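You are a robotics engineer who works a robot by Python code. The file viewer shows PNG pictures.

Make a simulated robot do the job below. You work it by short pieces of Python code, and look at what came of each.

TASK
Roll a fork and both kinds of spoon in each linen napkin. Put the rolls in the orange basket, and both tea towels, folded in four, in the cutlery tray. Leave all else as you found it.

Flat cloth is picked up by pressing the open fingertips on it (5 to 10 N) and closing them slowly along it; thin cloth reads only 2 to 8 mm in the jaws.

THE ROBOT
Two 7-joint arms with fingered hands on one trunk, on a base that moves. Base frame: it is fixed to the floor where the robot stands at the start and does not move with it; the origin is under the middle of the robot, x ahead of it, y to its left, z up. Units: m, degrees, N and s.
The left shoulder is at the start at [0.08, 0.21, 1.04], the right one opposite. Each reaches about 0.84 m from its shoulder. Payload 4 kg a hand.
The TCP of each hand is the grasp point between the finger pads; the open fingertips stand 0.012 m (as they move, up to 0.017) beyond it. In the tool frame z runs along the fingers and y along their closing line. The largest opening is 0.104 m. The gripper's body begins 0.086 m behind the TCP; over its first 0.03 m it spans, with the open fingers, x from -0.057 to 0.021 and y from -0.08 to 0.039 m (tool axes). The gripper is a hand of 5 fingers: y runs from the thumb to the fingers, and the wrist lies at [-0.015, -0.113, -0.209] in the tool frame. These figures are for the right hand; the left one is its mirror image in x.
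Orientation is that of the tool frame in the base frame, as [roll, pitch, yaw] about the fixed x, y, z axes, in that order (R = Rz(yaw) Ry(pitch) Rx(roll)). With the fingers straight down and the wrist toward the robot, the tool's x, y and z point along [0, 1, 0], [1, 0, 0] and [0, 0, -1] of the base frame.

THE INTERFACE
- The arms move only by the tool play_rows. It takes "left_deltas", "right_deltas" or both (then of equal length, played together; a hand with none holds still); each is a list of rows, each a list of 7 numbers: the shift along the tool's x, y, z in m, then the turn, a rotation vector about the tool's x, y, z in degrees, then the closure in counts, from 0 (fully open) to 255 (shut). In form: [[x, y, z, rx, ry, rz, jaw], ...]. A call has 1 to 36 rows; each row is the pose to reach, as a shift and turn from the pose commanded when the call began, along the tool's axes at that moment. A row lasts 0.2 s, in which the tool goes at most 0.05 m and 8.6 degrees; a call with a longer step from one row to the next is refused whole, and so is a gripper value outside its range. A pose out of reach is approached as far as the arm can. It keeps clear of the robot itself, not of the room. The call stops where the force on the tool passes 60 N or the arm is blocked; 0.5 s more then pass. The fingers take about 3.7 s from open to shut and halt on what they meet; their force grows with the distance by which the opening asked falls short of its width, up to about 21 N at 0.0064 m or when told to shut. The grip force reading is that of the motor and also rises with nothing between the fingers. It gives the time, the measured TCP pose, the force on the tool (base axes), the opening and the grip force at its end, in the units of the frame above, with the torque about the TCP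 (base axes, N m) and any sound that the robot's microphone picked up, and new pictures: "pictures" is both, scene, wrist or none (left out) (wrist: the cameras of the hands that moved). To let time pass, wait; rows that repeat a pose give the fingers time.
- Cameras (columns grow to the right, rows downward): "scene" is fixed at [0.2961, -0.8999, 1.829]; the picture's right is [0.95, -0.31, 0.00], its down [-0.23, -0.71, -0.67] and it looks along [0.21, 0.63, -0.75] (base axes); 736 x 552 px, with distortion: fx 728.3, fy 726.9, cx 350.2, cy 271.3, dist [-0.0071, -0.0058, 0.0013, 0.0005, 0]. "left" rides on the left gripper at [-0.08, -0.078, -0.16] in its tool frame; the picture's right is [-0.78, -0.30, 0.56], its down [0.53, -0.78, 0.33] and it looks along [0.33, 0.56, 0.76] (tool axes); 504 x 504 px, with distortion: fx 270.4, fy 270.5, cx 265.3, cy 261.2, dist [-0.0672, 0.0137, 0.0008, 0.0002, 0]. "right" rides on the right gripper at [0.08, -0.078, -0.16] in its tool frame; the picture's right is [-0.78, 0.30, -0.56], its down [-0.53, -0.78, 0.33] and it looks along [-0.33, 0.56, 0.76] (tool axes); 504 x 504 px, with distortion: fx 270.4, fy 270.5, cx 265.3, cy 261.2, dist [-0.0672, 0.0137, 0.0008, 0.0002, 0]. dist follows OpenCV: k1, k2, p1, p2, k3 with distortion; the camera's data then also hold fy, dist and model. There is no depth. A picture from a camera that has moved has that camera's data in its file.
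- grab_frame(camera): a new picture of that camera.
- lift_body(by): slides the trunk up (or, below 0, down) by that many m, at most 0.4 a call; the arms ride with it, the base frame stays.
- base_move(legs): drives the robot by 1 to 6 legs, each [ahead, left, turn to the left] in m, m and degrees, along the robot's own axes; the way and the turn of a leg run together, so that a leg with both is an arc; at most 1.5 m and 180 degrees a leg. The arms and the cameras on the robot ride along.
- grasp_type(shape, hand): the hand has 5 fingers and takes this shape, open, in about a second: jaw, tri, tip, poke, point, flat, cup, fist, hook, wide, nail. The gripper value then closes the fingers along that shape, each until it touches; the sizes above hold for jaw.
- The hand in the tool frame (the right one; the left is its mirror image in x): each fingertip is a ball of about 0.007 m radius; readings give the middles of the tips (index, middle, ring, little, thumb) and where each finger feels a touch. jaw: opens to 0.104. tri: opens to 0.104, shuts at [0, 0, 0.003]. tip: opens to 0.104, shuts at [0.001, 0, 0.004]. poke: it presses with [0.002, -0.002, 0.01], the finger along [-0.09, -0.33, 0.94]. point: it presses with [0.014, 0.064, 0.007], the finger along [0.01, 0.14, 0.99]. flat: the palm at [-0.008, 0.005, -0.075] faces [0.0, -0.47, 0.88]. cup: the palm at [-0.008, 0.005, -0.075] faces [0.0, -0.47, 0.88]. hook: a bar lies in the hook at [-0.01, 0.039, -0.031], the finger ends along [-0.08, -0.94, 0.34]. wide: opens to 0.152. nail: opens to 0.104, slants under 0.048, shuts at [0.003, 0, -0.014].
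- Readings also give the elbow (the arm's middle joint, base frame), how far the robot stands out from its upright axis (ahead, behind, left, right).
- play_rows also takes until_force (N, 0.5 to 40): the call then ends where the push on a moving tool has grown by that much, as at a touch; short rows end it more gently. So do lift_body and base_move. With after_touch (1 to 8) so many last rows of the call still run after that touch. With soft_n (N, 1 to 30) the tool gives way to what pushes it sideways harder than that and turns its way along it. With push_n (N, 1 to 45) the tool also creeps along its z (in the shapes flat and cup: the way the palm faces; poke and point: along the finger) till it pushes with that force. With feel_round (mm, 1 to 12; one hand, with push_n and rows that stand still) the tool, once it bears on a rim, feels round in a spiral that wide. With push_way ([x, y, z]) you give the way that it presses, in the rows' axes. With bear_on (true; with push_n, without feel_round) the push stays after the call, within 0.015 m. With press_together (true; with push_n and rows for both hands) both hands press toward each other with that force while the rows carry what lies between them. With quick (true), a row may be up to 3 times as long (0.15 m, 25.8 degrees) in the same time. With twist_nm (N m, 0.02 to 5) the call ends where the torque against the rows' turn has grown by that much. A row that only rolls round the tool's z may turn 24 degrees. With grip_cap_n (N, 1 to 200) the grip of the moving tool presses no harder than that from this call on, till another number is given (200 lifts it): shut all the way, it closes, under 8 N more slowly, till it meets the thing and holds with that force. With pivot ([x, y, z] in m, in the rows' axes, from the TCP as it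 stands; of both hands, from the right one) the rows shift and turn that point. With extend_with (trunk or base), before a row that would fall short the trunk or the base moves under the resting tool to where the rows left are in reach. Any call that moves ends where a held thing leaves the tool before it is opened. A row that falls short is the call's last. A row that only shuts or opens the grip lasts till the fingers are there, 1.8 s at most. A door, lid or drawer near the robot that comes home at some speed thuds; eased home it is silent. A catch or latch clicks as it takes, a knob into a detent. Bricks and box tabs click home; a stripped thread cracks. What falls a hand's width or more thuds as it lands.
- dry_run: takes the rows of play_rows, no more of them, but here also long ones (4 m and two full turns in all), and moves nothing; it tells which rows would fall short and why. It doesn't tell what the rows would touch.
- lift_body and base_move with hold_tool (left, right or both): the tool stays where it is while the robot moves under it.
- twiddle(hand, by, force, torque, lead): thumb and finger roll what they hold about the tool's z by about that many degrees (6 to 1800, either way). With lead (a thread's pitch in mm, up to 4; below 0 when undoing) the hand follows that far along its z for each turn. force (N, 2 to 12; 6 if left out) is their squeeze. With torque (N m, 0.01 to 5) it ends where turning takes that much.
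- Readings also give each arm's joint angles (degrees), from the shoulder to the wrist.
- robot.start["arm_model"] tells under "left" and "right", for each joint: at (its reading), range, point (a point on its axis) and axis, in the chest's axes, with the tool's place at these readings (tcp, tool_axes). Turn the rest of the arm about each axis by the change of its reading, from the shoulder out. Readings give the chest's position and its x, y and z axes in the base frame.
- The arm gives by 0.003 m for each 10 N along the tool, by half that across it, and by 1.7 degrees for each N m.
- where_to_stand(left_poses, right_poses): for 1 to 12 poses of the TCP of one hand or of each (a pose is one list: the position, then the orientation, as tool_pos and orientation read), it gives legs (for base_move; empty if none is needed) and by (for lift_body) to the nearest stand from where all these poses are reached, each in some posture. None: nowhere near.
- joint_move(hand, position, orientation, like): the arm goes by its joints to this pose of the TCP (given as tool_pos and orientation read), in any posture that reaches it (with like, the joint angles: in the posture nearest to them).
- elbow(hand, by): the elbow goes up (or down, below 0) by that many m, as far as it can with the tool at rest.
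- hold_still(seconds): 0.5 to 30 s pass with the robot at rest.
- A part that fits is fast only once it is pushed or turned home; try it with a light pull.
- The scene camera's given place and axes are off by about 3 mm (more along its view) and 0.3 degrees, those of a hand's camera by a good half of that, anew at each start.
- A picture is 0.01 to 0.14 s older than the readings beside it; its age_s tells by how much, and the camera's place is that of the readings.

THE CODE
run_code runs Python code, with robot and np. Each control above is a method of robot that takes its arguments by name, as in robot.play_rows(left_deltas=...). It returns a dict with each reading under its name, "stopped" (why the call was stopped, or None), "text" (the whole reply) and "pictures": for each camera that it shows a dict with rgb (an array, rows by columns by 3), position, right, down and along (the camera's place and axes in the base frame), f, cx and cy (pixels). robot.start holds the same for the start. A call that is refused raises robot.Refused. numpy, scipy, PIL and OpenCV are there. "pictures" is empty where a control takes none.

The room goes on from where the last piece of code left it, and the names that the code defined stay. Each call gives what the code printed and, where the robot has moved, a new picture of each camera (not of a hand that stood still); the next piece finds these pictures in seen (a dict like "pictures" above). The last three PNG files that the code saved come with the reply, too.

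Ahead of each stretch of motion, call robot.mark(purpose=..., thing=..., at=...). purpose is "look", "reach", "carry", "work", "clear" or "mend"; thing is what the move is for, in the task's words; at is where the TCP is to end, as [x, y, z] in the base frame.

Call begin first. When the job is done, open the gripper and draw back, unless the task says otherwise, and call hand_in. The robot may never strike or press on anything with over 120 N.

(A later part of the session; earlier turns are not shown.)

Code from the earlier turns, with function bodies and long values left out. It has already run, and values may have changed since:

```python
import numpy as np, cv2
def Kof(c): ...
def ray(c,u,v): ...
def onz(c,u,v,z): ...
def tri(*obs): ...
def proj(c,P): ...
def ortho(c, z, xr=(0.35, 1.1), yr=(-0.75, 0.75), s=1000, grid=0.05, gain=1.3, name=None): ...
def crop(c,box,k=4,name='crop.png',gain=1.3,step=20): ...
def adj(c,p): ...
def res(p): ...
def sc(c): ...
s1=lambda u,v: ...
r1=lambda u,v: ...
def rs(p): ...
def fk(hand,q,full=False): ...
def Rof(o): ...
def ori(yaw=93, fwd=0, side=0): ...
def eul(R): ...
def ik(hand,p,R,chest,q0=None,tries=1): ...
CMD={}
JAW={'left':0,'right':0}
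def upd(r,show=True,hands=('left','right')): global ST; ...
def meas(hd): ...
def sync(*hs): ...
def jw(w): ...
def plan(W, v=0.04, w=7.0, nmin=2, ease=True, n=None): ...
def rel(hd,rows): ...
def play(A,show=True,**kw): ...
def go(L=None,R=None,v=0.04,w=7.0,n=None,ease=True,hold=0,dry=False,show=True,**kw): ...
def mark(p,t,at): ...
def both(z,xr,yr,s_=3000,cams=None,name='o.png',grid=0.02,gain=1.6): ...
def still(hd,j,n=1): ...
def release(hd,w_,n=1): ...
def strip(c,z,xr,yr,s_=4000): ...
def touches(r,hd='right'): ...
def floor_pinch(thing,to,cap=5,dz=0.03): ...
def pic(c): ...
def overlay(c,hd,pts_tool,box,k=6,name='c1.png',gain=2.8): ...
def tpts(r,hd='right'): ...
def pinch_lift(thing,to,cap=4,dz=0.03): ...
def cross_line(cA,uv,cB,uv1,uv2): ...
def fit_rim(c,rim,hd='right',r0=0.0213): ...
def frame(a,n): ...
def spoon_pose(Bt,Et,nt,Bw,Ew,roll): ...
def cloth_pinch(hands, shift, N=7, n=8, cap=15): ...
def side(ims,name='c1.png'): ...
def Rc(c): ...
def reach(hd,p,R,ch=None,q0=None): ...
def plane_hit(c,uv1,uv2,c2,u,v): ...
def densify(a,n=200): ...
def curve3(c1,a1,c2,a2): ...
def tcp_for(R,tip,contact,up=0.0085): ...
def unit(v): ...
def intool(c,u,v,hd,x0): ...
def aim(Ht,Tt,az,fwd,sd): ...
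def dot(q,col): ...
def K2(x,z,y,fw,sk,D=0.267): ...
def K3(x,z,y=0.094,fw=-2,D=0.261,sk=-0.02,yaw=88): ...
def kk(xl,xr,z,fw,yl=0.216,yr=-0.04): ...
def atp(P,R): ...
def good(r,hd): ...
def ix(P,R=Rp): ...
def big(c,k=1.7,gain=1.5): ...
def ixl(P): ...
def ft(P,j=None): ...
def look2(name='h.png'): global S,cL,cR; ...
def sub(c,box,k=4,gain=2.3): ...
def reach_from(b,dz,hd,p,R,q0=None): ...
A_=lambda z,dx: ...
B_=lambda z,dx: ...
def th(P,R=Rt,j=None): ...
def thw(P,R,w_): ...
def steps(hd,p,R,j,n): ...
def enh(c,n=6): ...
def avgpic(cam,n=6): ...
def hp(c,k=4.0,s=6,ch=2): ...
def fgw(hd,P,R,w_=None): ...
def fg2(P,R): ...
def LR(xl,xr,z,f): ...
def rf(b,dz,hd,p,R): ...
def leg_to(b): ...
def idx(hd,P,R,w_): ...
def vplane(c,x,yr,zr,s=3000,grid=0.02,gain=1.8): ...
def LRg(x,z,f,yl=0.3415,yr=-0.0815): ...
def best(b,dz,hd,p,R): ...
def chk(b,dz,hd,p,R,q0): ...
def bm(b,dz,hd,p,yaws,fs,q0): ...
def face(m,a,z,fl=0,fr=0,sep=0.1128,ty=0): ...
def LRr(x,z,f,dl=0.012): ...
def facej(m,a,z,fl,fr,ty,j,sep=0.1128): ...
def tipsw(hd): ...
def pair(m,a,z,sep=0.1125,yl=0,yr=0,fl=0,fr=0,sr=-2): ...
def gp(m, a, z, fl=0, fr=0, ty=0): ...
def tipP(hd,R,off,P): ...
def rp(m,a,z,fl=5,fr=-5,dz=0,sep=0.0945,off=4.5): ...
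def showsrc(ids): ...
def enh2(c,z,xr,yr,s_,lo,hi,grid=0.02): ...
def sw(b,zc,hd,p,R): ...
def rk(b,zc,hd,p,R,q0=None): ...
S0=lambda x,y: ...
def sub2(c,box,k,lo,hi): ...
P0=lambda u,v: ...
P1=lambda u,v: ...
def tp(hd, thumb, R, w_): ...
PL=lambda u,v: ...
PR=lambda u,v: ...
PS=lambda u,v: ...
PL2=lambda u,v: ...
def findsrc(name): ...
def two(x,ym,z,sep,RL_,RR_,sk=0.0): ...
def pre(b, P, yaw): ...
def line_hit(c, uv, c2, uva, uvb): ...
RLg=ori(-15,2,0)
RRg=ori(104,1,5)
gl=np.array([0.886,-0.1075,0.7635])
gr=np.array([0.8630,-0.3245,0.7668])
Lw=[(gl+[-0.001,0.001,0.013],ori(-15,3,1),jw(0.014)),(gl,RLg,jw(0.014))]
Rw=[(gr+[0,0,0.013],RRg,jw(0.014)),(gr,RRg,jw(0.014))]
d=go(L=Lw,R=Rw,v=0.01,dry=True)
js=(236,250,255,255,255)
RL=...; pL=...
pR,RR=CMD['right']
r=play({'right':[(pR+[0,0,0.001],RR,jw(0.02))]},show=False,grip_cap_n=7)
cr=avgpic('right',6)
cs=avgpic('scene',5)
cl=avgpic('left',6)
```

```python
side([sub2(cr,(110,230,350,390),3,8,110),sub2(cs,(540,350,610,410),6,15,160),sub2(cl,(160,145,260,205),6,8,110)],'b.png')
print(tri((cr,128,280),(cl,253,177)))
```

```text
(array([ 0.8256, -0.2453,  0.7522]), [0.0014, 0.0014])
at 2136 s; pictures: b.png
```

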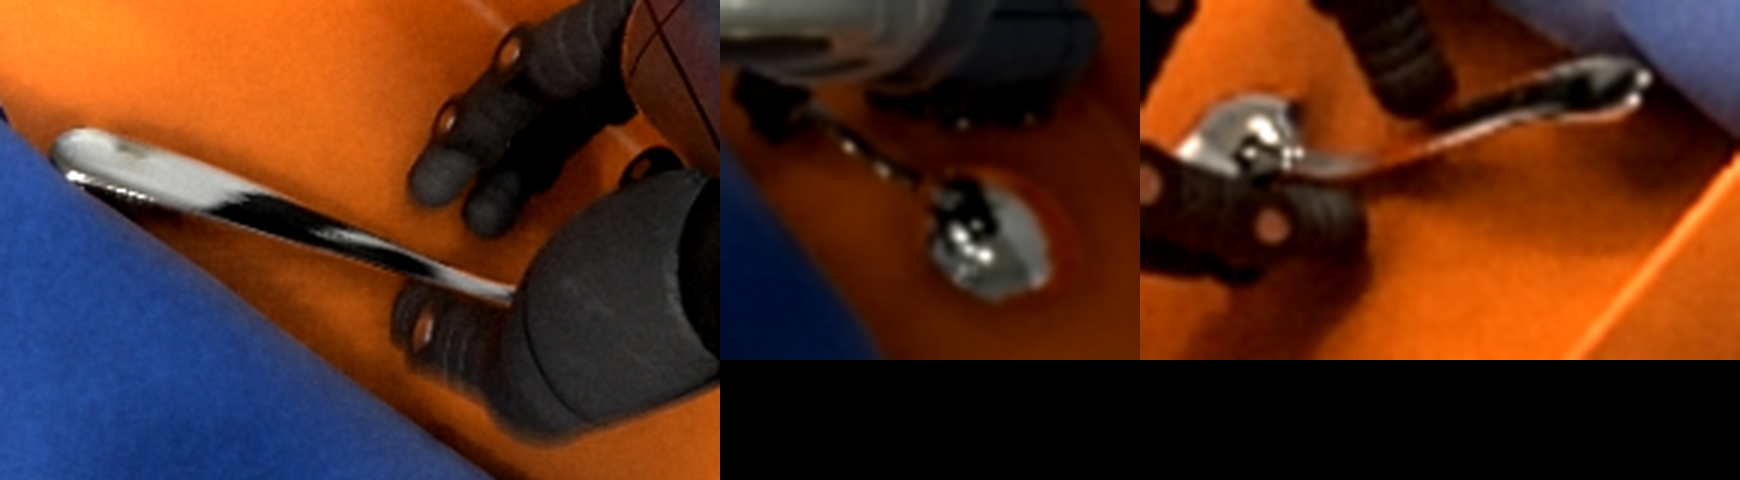

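```python
E,e=tri((cr,127,279),(cl,244.7,158.3));print('end',E,e)
J,e=tri((cs,574,381),(cl,160+(1295-1140)/6,145+160/6));print('junc',J,e)
def vplane(c,uv,A,B):
    o,d=ray(c,*uv);n=np.cross(B-A,[0,0,1]);return o+d*((A-o)@n)/(d@n)
for uv in [(170,289),(200,298.5),(230,311),(255,319.5),(278,327.5)]:print('r',uv,vplane(cr,uv,J,E).round(4))
for uv in [(160+(x-1140)/6,145+y/6) for x,y in [(1570,92),(1510,108),(1450,135),(1400,155),(1350,167)]]:print('l',vplane(cl,uv,J,E).round(4))
print(np.degrees(np.arctan2(*(E-J)[[1,0]])))
```

```text
end [ 0.8187 -0.2483  0.7724] [0.0007, 0.0007]
junc [ 0.8796 -0.3597  0.7575] [0.0015, 0.0015]
r (170, 289) [ 0.8303 -0.2695  0.7727]
r (200, 298.5) [ 0.8399 -0.287   0.7697]
r (230, 311) [ 0.8519 -0.3091  0.7599]
r (255, 319.5) [ 0.8629 -0.3292  0.7545]
r (278, 327.5) [ 0.8747 -0.3508  0.7481]
l [ 0.8294 -0.2679  0.7706]
l [ 0.8388 -0.2851  0.7678]
l [ 0.8511 -0.3075  0.7614]
l [ 0.8623 -0.328   0.7562]
l [ 0.8731 -0.3478  0.7532]
118.66448508952493
at 2136 s; pictures: none, as the robot has not moved
```

```python
g=np.array([0.8455,-0.2965,0.7688]);RRg=ori(118,-1,14)
Rw=[((0.855,-0.312,0.7705),ori(112,0,10),jw(0.016)),(g,RRg,jw(0.015))]
d=go(R=Rw,v=0.01,dry=True)
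if 'every row is in reach' in d['text']:
    mark('mend','round spoon',g)
    r=go(R=Rw,v=0.008,w=4,hold=1)
    print(tipsw('right'))
    cl=avgpic('left',5);cr=avgpic('right',5)
    side([sub2(cr,(130,220,350,400),4,8,110),sub2(cl,(160,125,280,205),7,8,110)],'a.png')
```

```text
6 rows; every row is in reach
right fingertips at the last pose, as now bent (base frame): [[0.856, -0.28, 0.767], [0.864, -0.295, 0.763], [0.857, -0.333, 0.817], [0.863, -0.345, 0.82], [0.829, -0.304, 0.766]]
t 2137.7 stopped: None
  right [0.8456, -0.2963, 0.7688] [-178.9, -14.1, 117.8] F [-0.8, -0.8, -1.5] w 0.0174 gf 0.1 q [22.5, 70.8, -71.7, 19.8, 105.0, -66.9, -57.0] el [0.495, -0.313, 1.027]
  > left_touch: [[-0.0081, 0.0035, 0.0029], [0.0098, 0.0026, 0.0046], -, -, [0.0003, -0.0043, 0.0028]]
  > right joints allow a turn about the tool's z of: [120.0, 0.0]
  > stops so far: 1, the hardest at 63 N
[[0.8535, -0.2811, 0.7669], [0.8623, -0.2963, 0.7639], [0.8319, -0.3025, 0.7664]]
at 2138 s; pictures: scene, right, a.png
```

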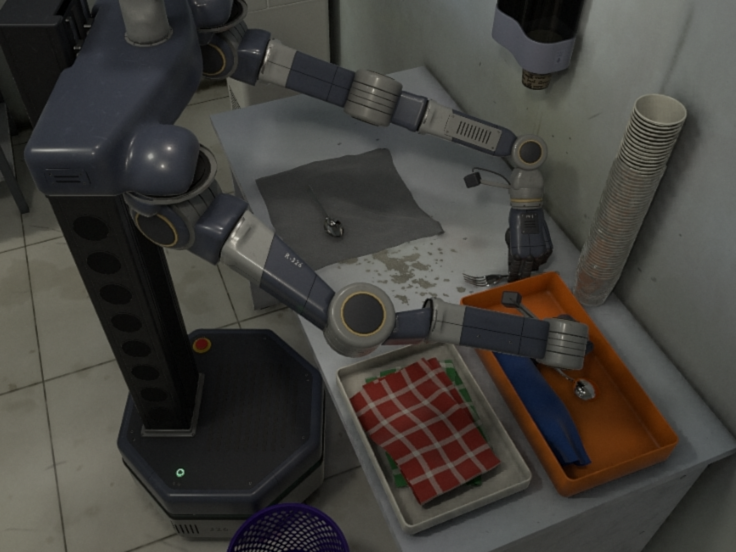

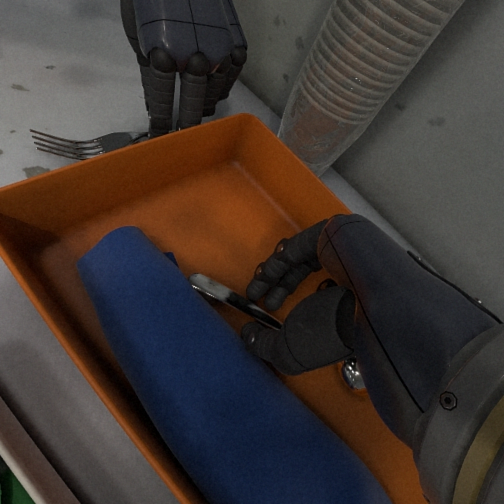

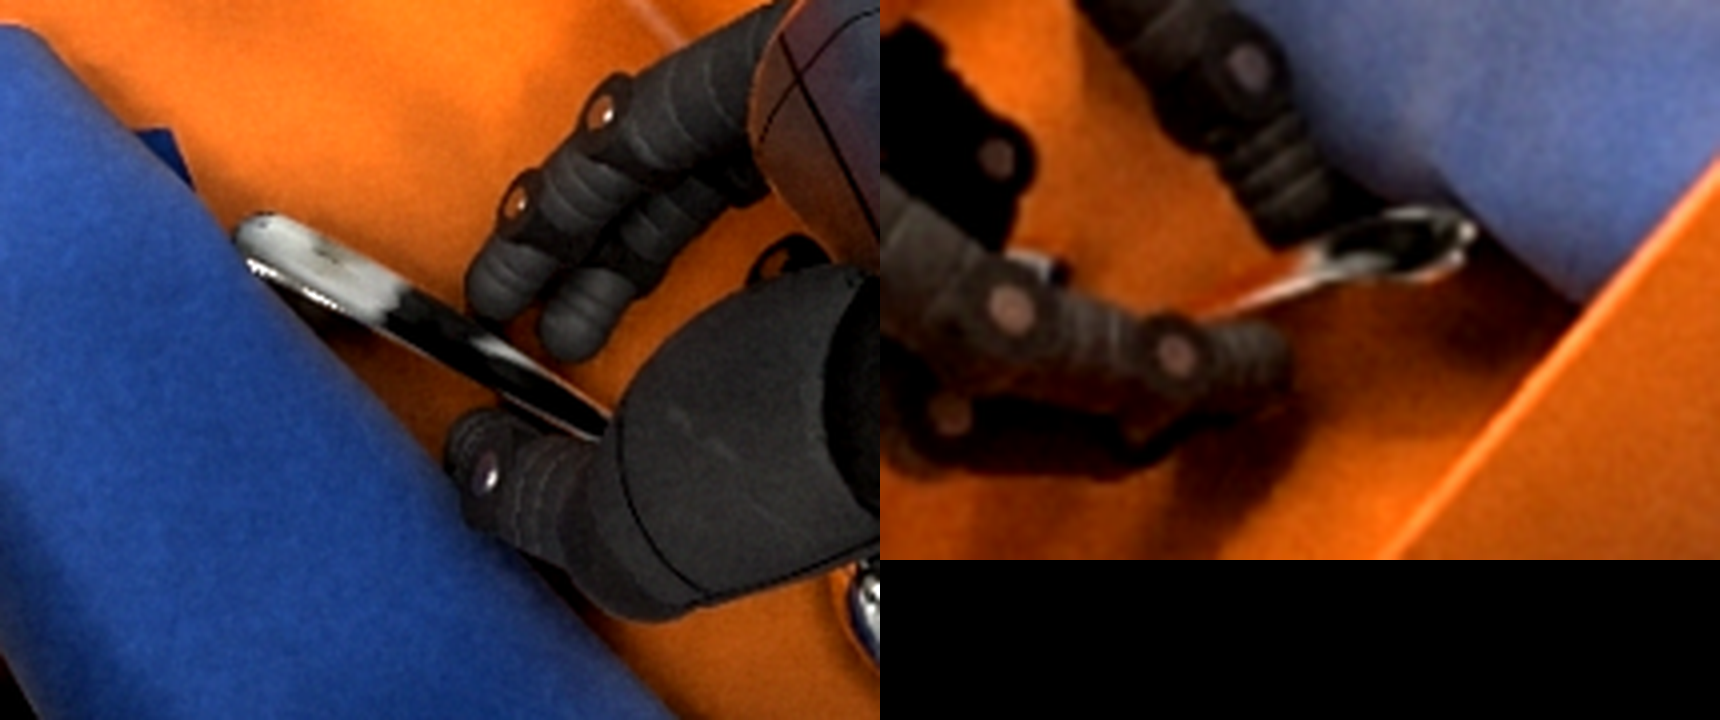

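```python
pR,RR=CMD['right'];pR=pR+[0,0,-0.0007]
r=play({'right':[(pR,RR,j) for j in (234,248,255,255,255)]},grip_cap_n=8)
print(r['right_fingertips'])
if touches(r,'right')>=3 and not r['stopped']:
    mark('carry','fork and round spoon',[0.587,0.165,0.78])
    pL,RL=CMD['left'];pR,RR=CMD['right']
    r=play({'left':[(pL+[-0.0008*i,0.0004*i,0.004*i],RL,255) for i in range(1,7)],'right':[(pR+[0,0,0.004*i],RR,255) for i in range(1,7)]})
cl=avgpic('left',5);cr=avgpic('right',5);cs=avgpic('scene',4)
side([sub2(cr,(130,220,390,420),3,8,110),sub2(cs,(540,340,620,420),8,15,160)],'b.png')
```

```text
t 2140.5 stopped: None
  right [0.8454, -0.2961, 0.7683] [-178.9, -14.1, 117.8] F [-1.1, -0.7, -1.3] w 0.0121 gf 7.6 q [22.6, 70.7, -71.7, 20.1, 104.9, -66.7, -56.8] el [0.495, -0.313, 1.027]
  > left_mean force: [-0.72, 0.75, 2.08]
  > left_touch: [[-0.0076, 0.0031, 0.0032], [0.0094, 0.002, 0.0032], -, -, [0.0004, -0.004, 0.0037]]
  > right_mean force: [-0.9, -0.76, -1.05]
  > right_touch: [[0.0087, 0.0065, 0.0022], [-0.0078, 0.0058, 0.0018], -, -, [0.0012, -0.003, 0.0014]]
  > right joints allow a turn about the tool's z of: [120.0, 0.0]
  > stops so far: 1, the hardest at 63 N
[[0.0082, 0.012, 0.0031], [-0.0076, 0.0107, 0.0036], [-0.0254, -0.0047, -0.0649], [-0.0368, -0.0053, -0.0703], [0.0002, -0.0088, 0.0015]]
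t 2142.3 stopped: None
  left [0.882, -0.1056, 0.7859] [178.2, 0.2, -14.8] F [-0.5, -0.4, -0.9] w 0.0068 gf 7.5 q [-2.7, 70.9, -55.5, 18.8, 90.1, -70.2, -77.7] el [0.694, 0.199, 1.023]
  right [0.8452, -0.2967, 0.7925] [-178.9, -14.1, 117.8] F [-1.0, -0.6, -2.1] w 0.0095 gf 8.0 q [24.8, 72.2, -71.7, 24.8, 103.5, -68.1, -53.0] el [0.489, -0.322, 1.034]
  > left_touch: [[-0.0074, 0.0043, 0.0037], [0.0094, 0.0026, 0.0043], -, -, [-0.0001, -0.0045, 0.0045]]
  > left joints allow a turn about the tool's z of: [0.0, -150.0]
  > right joints allow a turn about the tool's z of: [120.0, -10.0]
  > stops so far: 1, the hardest at 63 N
at 2142 s; pictures: scene, right, left, b.png
```

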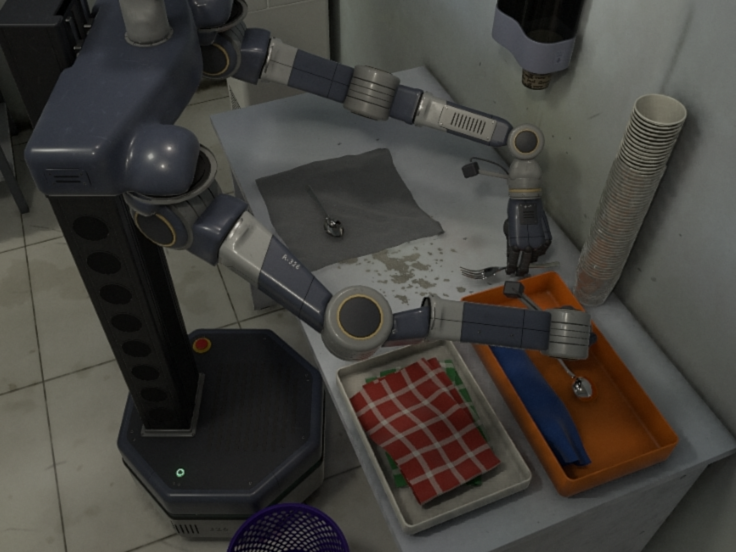

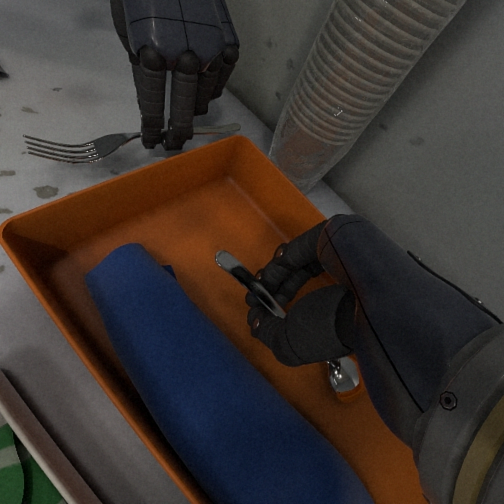

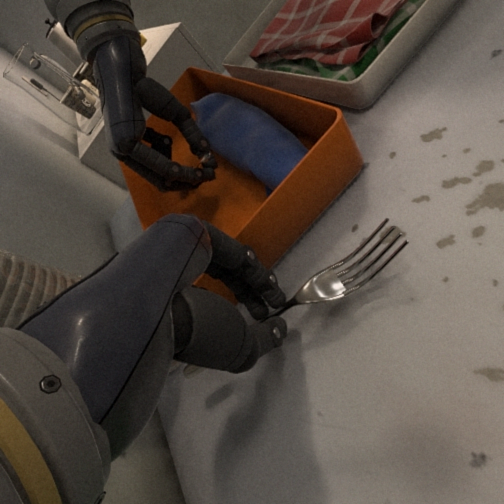

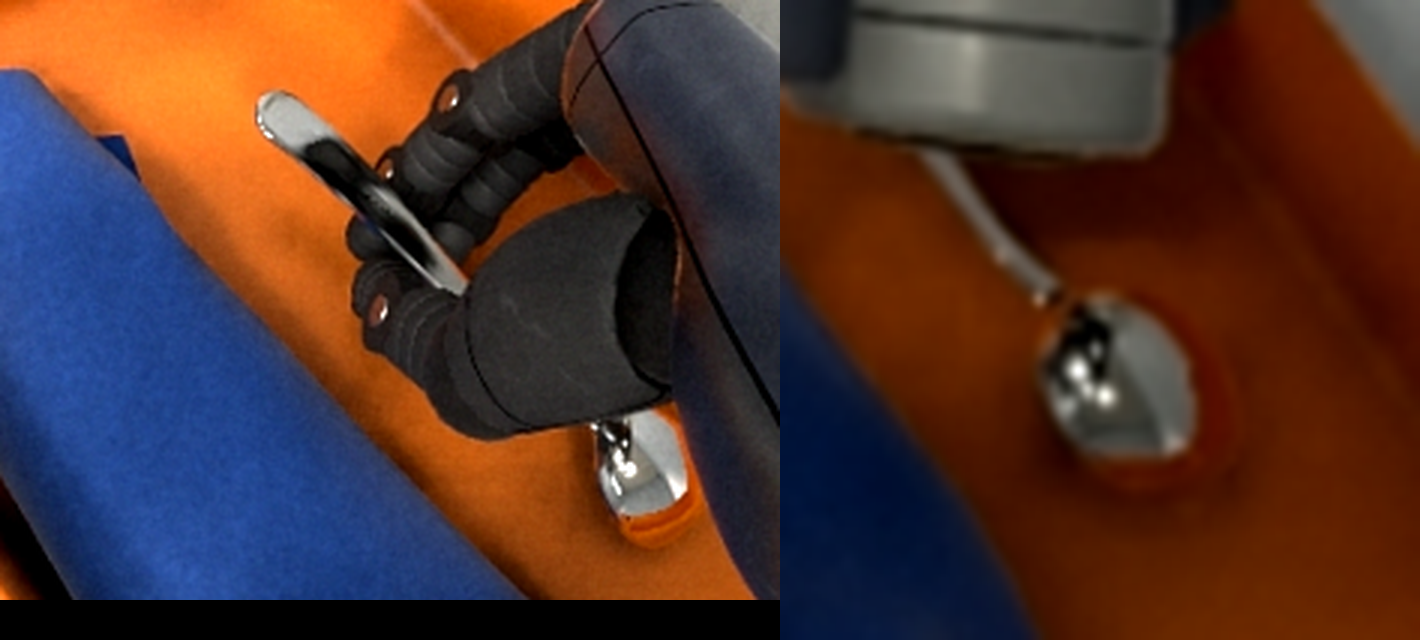

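```python
mark('mend','round spoon',[0.868,-0.35,0.775])
r=go(R=[((0.858,-0.293,0.780),ori(108,0,10),255),((0.862,-0.2925,0.7685),ori(104,0,8),255)],v=0.007,w=3,show=False)
p,R=CMD['right']
r=play({'right':[(p,R,jw(0.018))]},show=False)
r=go(R=[(p+[0.001,-0.006,0.02],R,jw(0.02)),((0.868,-0.335,0.805),ori(100,2,0),jw(0.03))],v=0.015,show=False)
r=robot.grasp_type(shape='nail',hand='right');upd(r,False);JAW['right']=0;sync('right')
Rr=ori(100,1)
r=go(R=[(atp((0.872,-0.345,0.797),Rr),Rr,jw(0.018))],v=0.015,hold=1)
cl=avgpic('left',5);cr=avgpic('right',5);cs=avgpic('scene',5)
side([sub2(cr,(100,220,360,420),4,8,110),sub2(cs,(540,340,620,420),8,15,160)],'a.png')
```

```text
t 2152.2 stopped: None
  right [0.873, -0.3481, 0.7827] [178.8, 0.1, 100.2] F [-1.1, 0.1, -1.5] w 0.0189 gf 0.0 q [31.9, 71.5, -81.9, 39.5, 89.7, -45.7, -29.4] el [0.461, -0.345, 1.034]
  > left_touch: [[-0.0078, 0.0033, 0.004], [0.0094, 0.0032, 0.0034], -, -, [0.0004, -0.0035, 0.0041]]
  > right joints allow a turn about the tool's z of: [100.0, -20.0]
  > stops so far: 1, the hardest at 63 N
at 2152 s; pictures: scene, right, a.png
```

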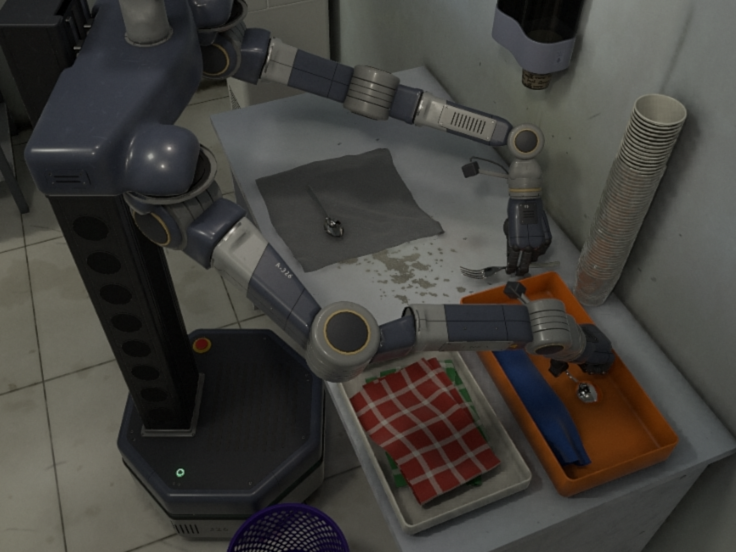

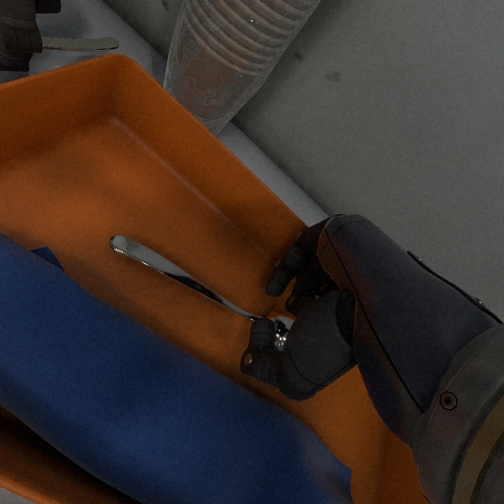

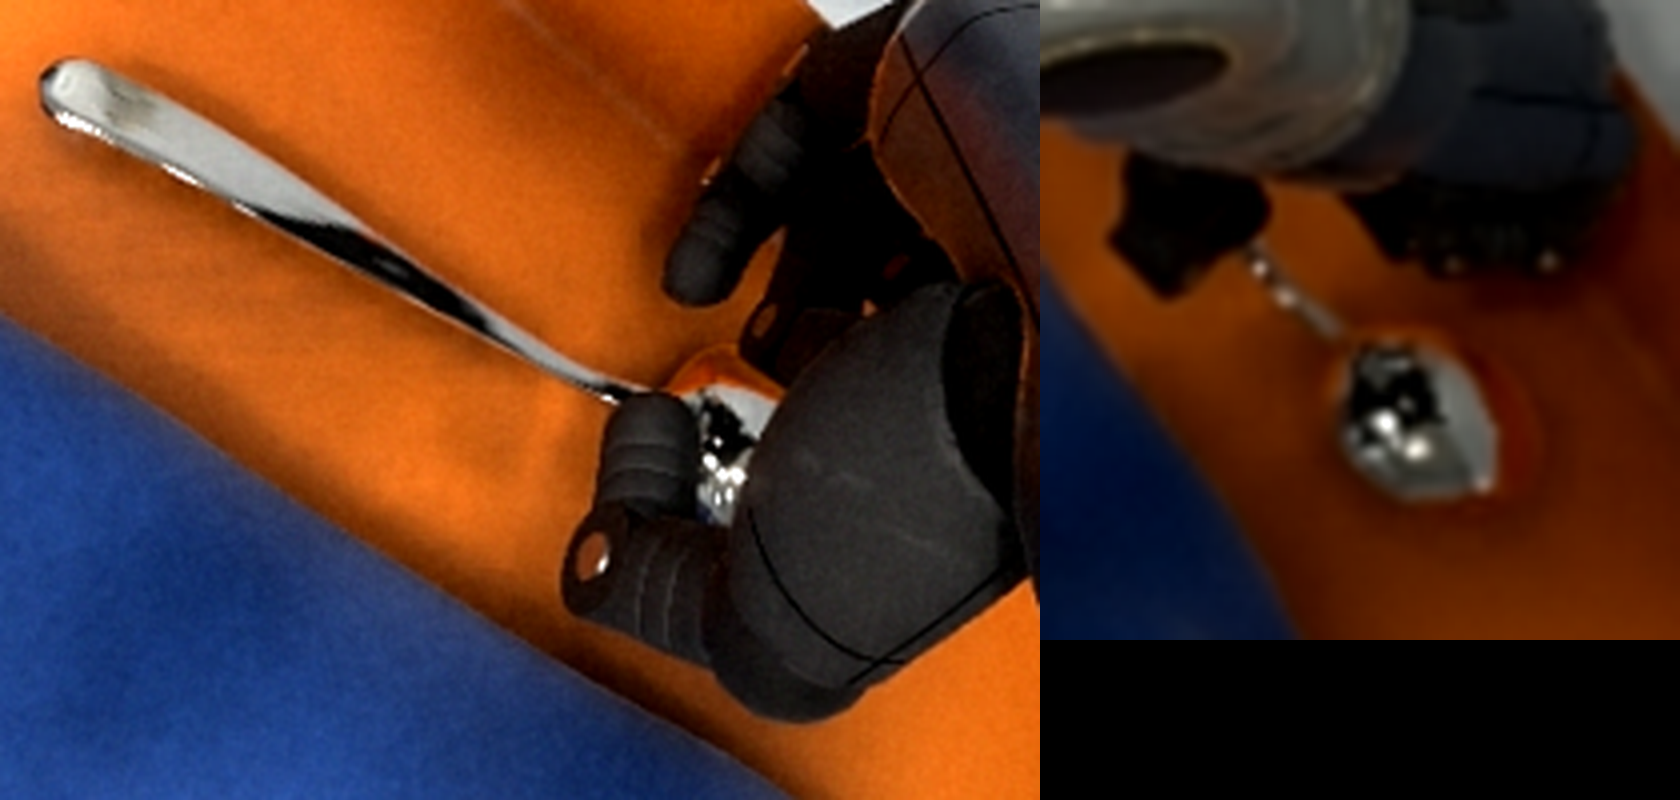

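```python
E=onz(cr,110,240,0.7724);N1=onz(cr,253,317.5,0.7555);J=onz(cs,578,382.5,0.758)
print(E,N1,J,np.linalg.norm((E-J)[:2]))
u=(E-N1)*[1,1,0];u/=np.linalg.norm(u);yaw=np.degrees(np.arctan2(u[1],u[0]));print(yaw)
P=E-u*0.119;P[2]=0.7675;print(P,np.linalg.norm((P-J)[:2]))
Rr=ori(yaw,0)
Rw=[(atp(P+[0,0,0.014],Rr),Rr,jw(0.015)),(atp(P,Rr),Rr,jw(0.015))]
d=go(R=Rw,v=0.01,dry=True)
if 'every row is in reach' in d['text']:
    mark('mend','round spoon',Rw[-1][0])
    r=go(R=Rw,v=0.01,show=False,until_force=7)
    r=play(still('right',JAW['right'],5),push_n=3);print(tipsw('right'))
    cr=avgpic('right',5)
    sub2(cr,(160,220,360,400),5,8,110).save('a.png')
```

```text
[ 0.84710559 -0.24396211  0.7724    ] [ 0.88013438 -0.3568453   0.7555    ] [ 0.88265605 -0.36507354  0.758     ] 0.1262212856682765
106.30908665714819
[ 0.88052304 -0.35817364  0.7675    ] 0.007222069064698442
6 rows; every row is in reach
right fingertips at the last pose, as now bent (base frame): [[0.896, -0.354, 0.768], [0.88, -0.371, 0.801], [0.882, -0.387, 0.81], [0.884, -0.398, 0.815], [0.865, -0.364, 0.769]]
t 2155.4 stopped: None
  right [0.8826, -0.3612, 0.7471] [179.6, 0.0, 106.4] F [-1.4, 0.0, 2.4] w 0.0161 gf 0.1 q [21.7, 70.0, -72.7, 17.3, 98.2, -49.4, -54.2] el [0.497, -0.309, 1.024]
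  > left_mean force: [-0.55, -0.56, -1.68]
  > left_touch: [[-0.0086, 0.0046, 0.0037], [0.009, 0.0032, 0.0031], -, -, [0.0001, -0.004, 0.004]]
  > right_mean force: [-1.41, 0.44, -0.16]
  > right_touch: [[0.0062, 0.0141, -0.0068], -, -, -, -]
  > right joints allow a turn about the tool's z of: [20.0, 0.0]
  > stops so far: 1, the hardest at 63 N
[[0.8963, -0.354, 0.7614], [0.8809, -0.3708, 0.7946], [0.8667, -0.3631, 0.7607]]
at 2155 s; pictures: scene, right, a.png
```

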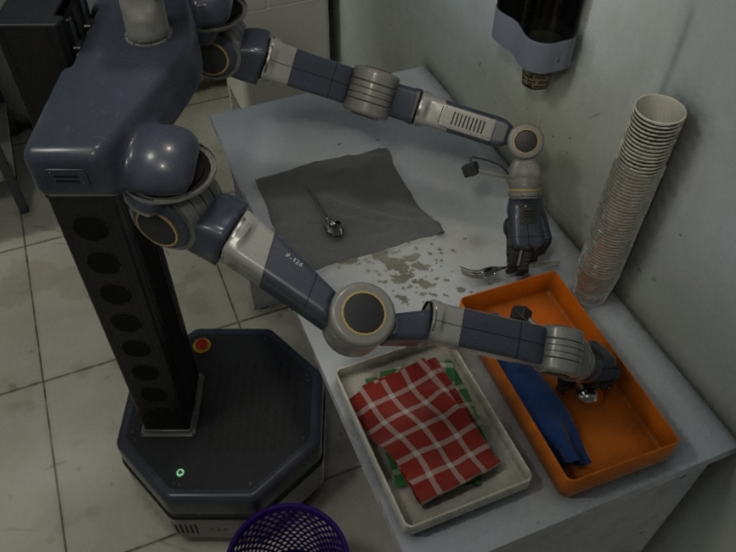

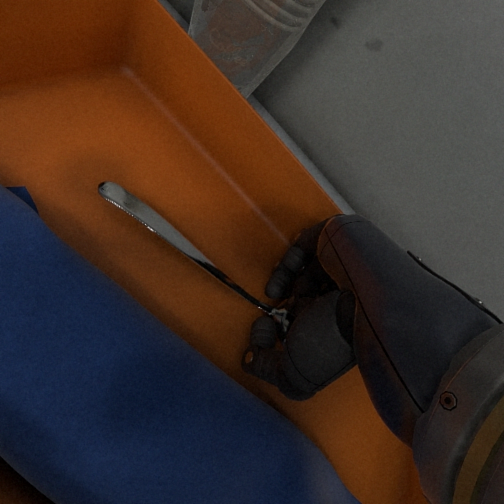

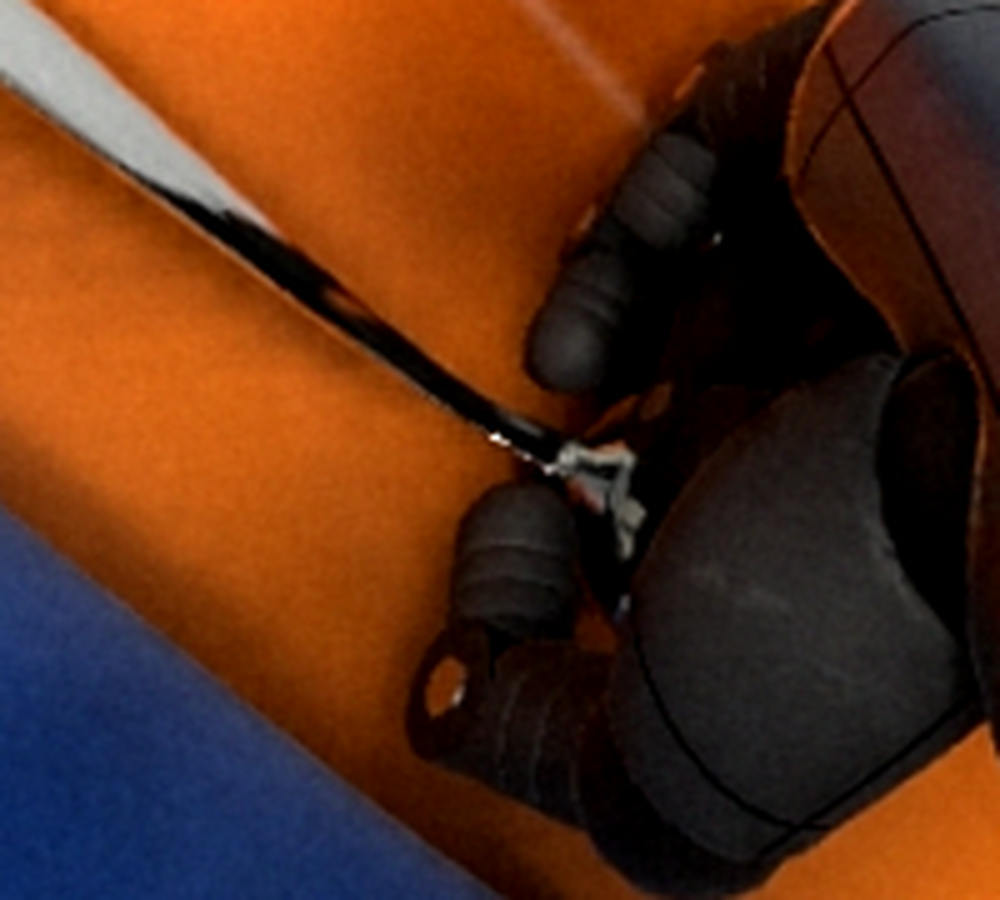

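```python
sync('right');p,R=CMD['right']
p=p+u*0.0015
r=play({'right':[(p,R,255)]*4},push_n=3,grip_cap_n=5);print(r['right_fingertips'])
sync('right');p,R=CMD['right']
mark('carry','round spoon',[0.587,0.165,0.78])
if not r['stopped']:
    r=play({'right':[(p+[0,0,0.004*i],R,255) for i in range(1,7)]});print(r['right_fingertips'])
cl=avgpic('left',5);cr=avgpic('right',5);cs=avgpic('scene',5)
side([sub2(cr,(80,160,360,400),3,8,110),sub2(cs,(540,340,620,420),8,15,160)],'b.png')
```

```text
t 2156.7 stopped: None
  right [0.8835, -0.3596, 0.7469] [179.5, 0.0, 106.4] F [-0.3, 0.8, 2.9] w 0.0026 gf 5.1 q [21.7, 69.9, -72.7, 17.6, 98.1, -49.2, -53.9] el [0.497, -0.309, 1.023]
  > left_mean force: [-0.53, -0.56, -1.69]
  > left_touch: [[-0.008, 0.0035, 0.004], [0.009, 0.003, 0.0043], -, -, [-0.0004, -0.004, 0.0038]]
  > right_mean force: [-0.3, 0.67, 3.21]
  > right_touch: [[0.0054, 0.006, -0.0088], -, -, -, [0.002, -0.0052, -0.0095]]
  > right joints allow a turn about the tool's z of: [20.0, 0.0]
  > stops so far: 1, the hardest at 63 N
[[0.0042, 0.006, -0.0136], [-0.0096, -0.0038, -0.0483], [-0.0252, -0.0068, -0.0571], [-0.0356, -0.0079, -0.063], [0.0027, -0.0102, -0.0162]]
t 2158.4 stopped: None
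  right [0.8818, -0.3599, 0.7685] [179.8, 0.1, 106.5] F [-0.7, 1.6, -3.0] w 0.0011 gf 4.3 q [24.5, 71.3, -73.9, 23.3, 95.5, -50.8, -48.9] el [0.489, -0.321, 1.03]
  > left_touch: [[-0.0076, 0.0038, 0.0049], [0.0089, 0.0028, 0.0048], -, -, [0.0004, -0.0042, 0.0041]]
  > right_touch: [[0.0024, 0.0009, -0.0087], -, -, -, [0.0027, -0.0043, -0.0091]]
  > right joints allow a turn about the tool's z of: [100.0, -10.0]
  > stops so far: 1, the hardest at 63 N
[[0.0042, 0.006, -0.0136], [-0.0073, -0.0028, -0.0568], [-0.0247, -0.0044, -0.0639], [-0.0364, -0.0055, -0.0687], [0.0033, -0.0099, -0.0145]]
at 2158 s; pictures: scene, right, b.png
```

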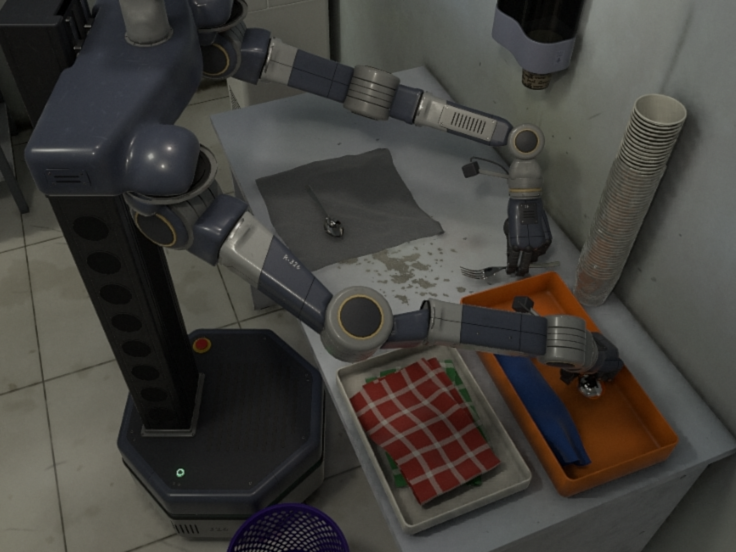

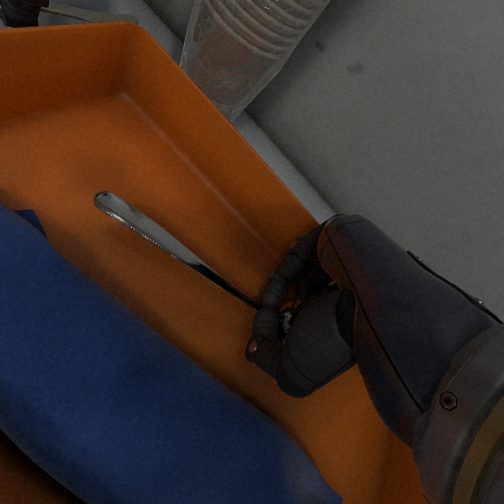

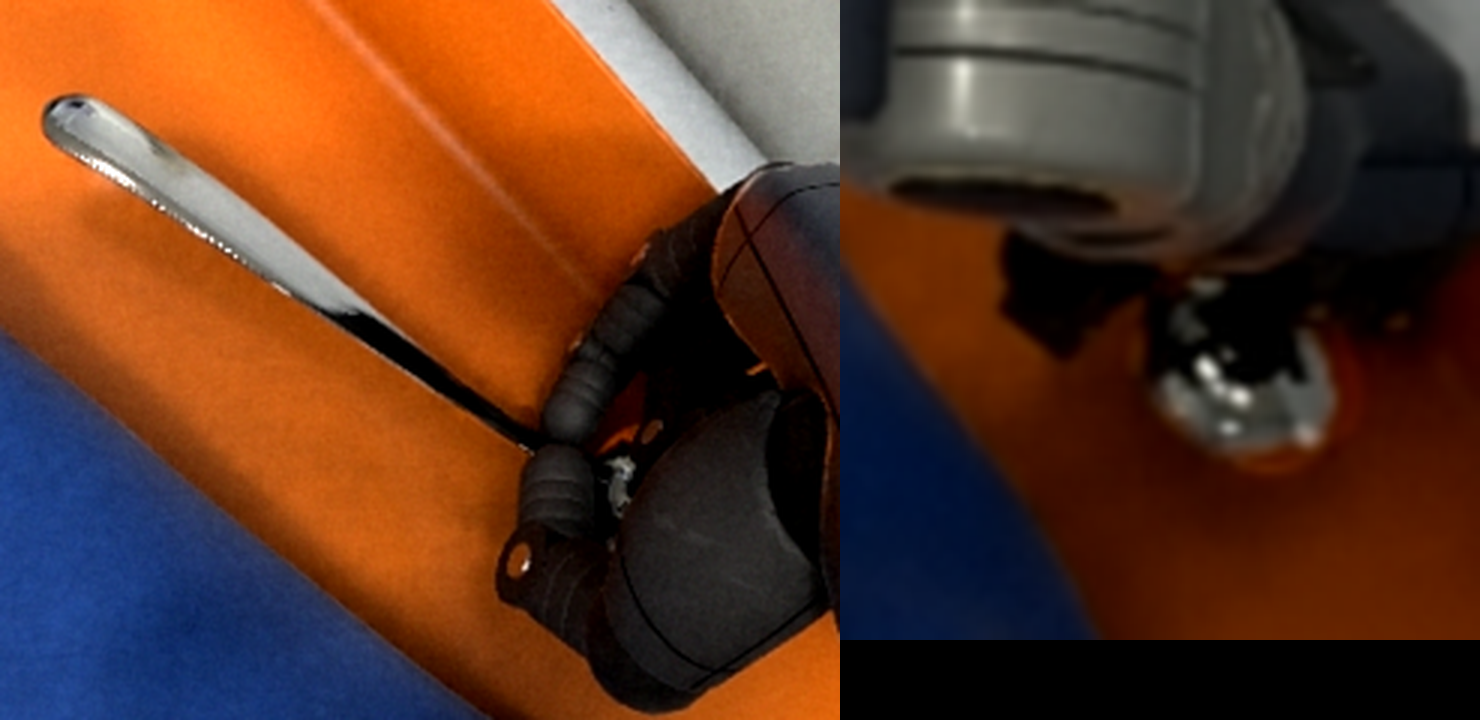

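```python
sync()
WS=(0.085,0.07,0)
pl,yl=pre(WS,[0.615,0.20,0.81],80);pr,yr=pre(WS,[0.63,-0.11,0.84],100);print(pl,yl,pr,yr)
pL,RL=CMD['left'];pR,RR=CMD['right']
Lw=[((0.865,-0.07,0.805),ori(0,2,0),255),((0.842,0.0,0.812),ori(30,2,0),255),(pl,ori(yl,2,0),255)]
Rw=[(pR+[-0.002,0.002,0.045],ori(104,0,0),255),((0.835,-0.31,0.842),ori(95,0,0),255),(pr,ori(yr,0,0),255)]
d=go(L=Lw,R=Rw,v=0.02,dry=True)
if 'every row is in reach' in d['text']:
    mark('carry','fork and round spoon',[0.615,0.20,0.81])
    r=go(L=Lw,R=Rw,v=0.014,w=4,show=False);print(r['stopped'],touches(r,'left'),touches(r,'right'))
    if not r['stopped'] and touches(r,'right')>=2:
        r=robot.base_move(legs=[leg_to(WS)]);upd(r,True);sync();print(r['robot x, y, heading'])
    cl=avgpic('left',5);cr=avgpic('right',5);cs=avgpic('scene',3)
    side([big(cl,1.8,1.8),big(cr,1.8,1.8)],'a.png')
```

```text
[0.82846127 0.06640854 0.81      ] 61.9 [ 0.74640932 -0.23291149  0.84      ] 81.9
15 rows; every row is in reach
left fingertips at the last pose, as now bent (base frame): [[0.832, 0.056, 0.807], [0.84, 0.071, 0.807], [0.834, 0.092, 0.876], [0.837, 0.104, 0.88], [0.819, 0.072, 0.808]]
right fingertips at the last pose, as now bent (base frame): [[0.753, -0.229, 0.854], [0.742, -0.24, 0.897], [0.738, -0.256, 0.904], [0.735, -0.267, 0.909], [0.737, -0.228, 0.855]]
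None 3 2
t 2166.2 stopped: None
  left [0.6121, 0.2051, 0.8094] [177.9, -0.2, 80.4] F [-0.8, 0.8, 0.3] w 0.0068 gf 6.6 q [43.9, 42.5, -74.2, 100.8, 22.8, -75.0, 31.4] el [0.293, 0.436, 0.906]
  right [0.63, -0.1058, 0.8401] [-179.9, 0.1, 100.3] F [-1.7, 0.6, -0.8] w 0.0011 gf 5.2 q [51.2, 76.5, -95.2, 98.0, 50.3, -58.7, 45.5] el [0.332, -0.376, 1.063]
  > left_touch: [[-0.0077, 0.0031, 0.0042], [0.0091, 0.0032, 0.0043], -, -, [0.0003, -0.0037, 0.0043]]
  > right_touch: [[0.0016, 0.0011, -0.009], -, -, -, [0.0014, -0.0052, -0.008]]
  > stops so far: 1, the hardest at 63 N
[0.086, 0.0742, 0.2]
at 2166 s; pictures: scene, right, left, a.png
```

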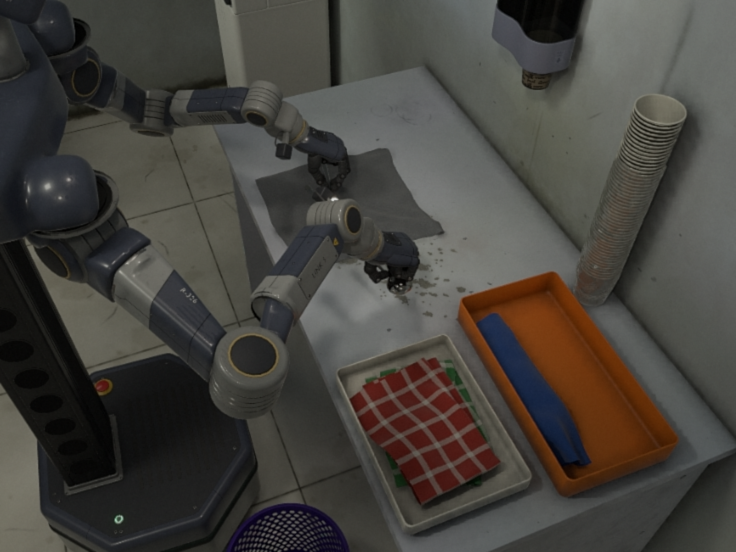

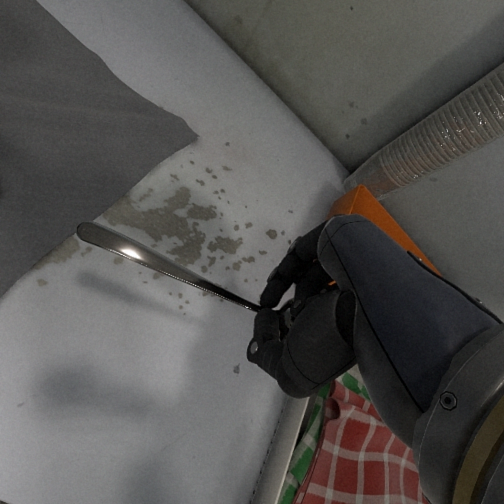

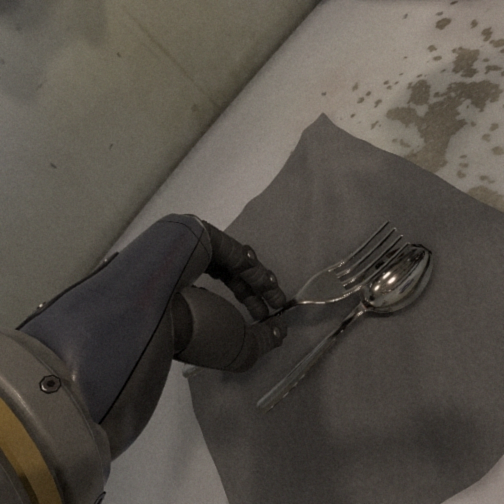

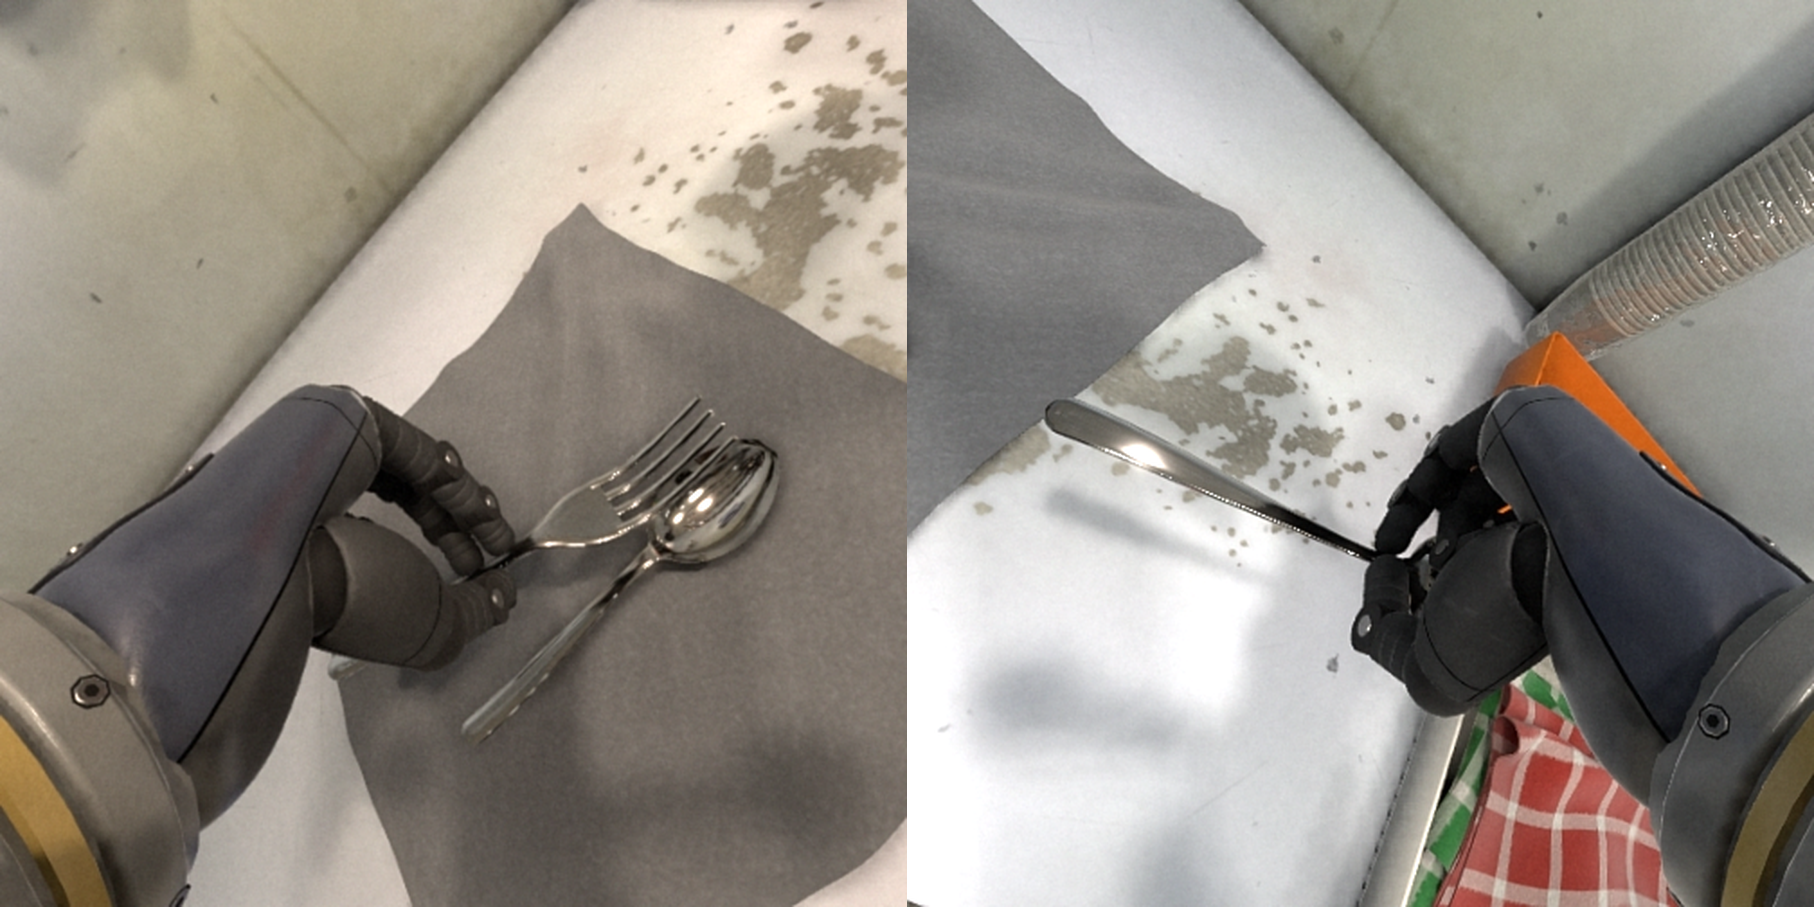

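```python
pL,RL=meas('left')
Jo=onz(cl,364,306,0.769);Eo=onz(cl,258,406,0.755);To=onz(cl,426,247,0.764);print('oval',To.round(4),Jo.round(4),Eo.round(4),np.degrees(np.arctan2(*(Eo-To)[[1,0]])))
Tf=onz(cl,398,232,pL[2]+0.0065);Ef=onz(cl,184,374,pL[2]-0.009);print('fork',(Tf-pL).round(4),(Ef-pL).round(4),np.degrees(np.arctan2(*(Ef-Tf)[[1,0]])))
print('napkin left edge',[onz(cl,*uv,0.753).round(3) for uv in [(190,380),(205,445),(227,503)]],'right edge',[onz(cl,*uv,0.753).round(3) for uv in [(323,113),(400,157),(503,211)]])
sub2(cl,(240,190,450,420),4,12,140).save('a.png')
```

```text
oval [0.597  0.0946 0.764 ] [0.5895 0.1552 0.769 ] [0.5811 0.2802 0.755 ] 94.92390981769533
fork [-0.0183 -0.0954  0.0065] [ 0.0137  0.1038 -0.009 ] 80.8803287715283
napkin left edge [array([0.646, 0.351, 0.753]), array([0.581, 0.353, 0.753]), array([0.531, 0.345, 0.753])] right edge [array([0.812, 0.046, 0.753]), array([0.682, 0.046, 0.753]), array([0.587, 0.04 , 0.753])]
at 2166 s; pictures: a.png
```

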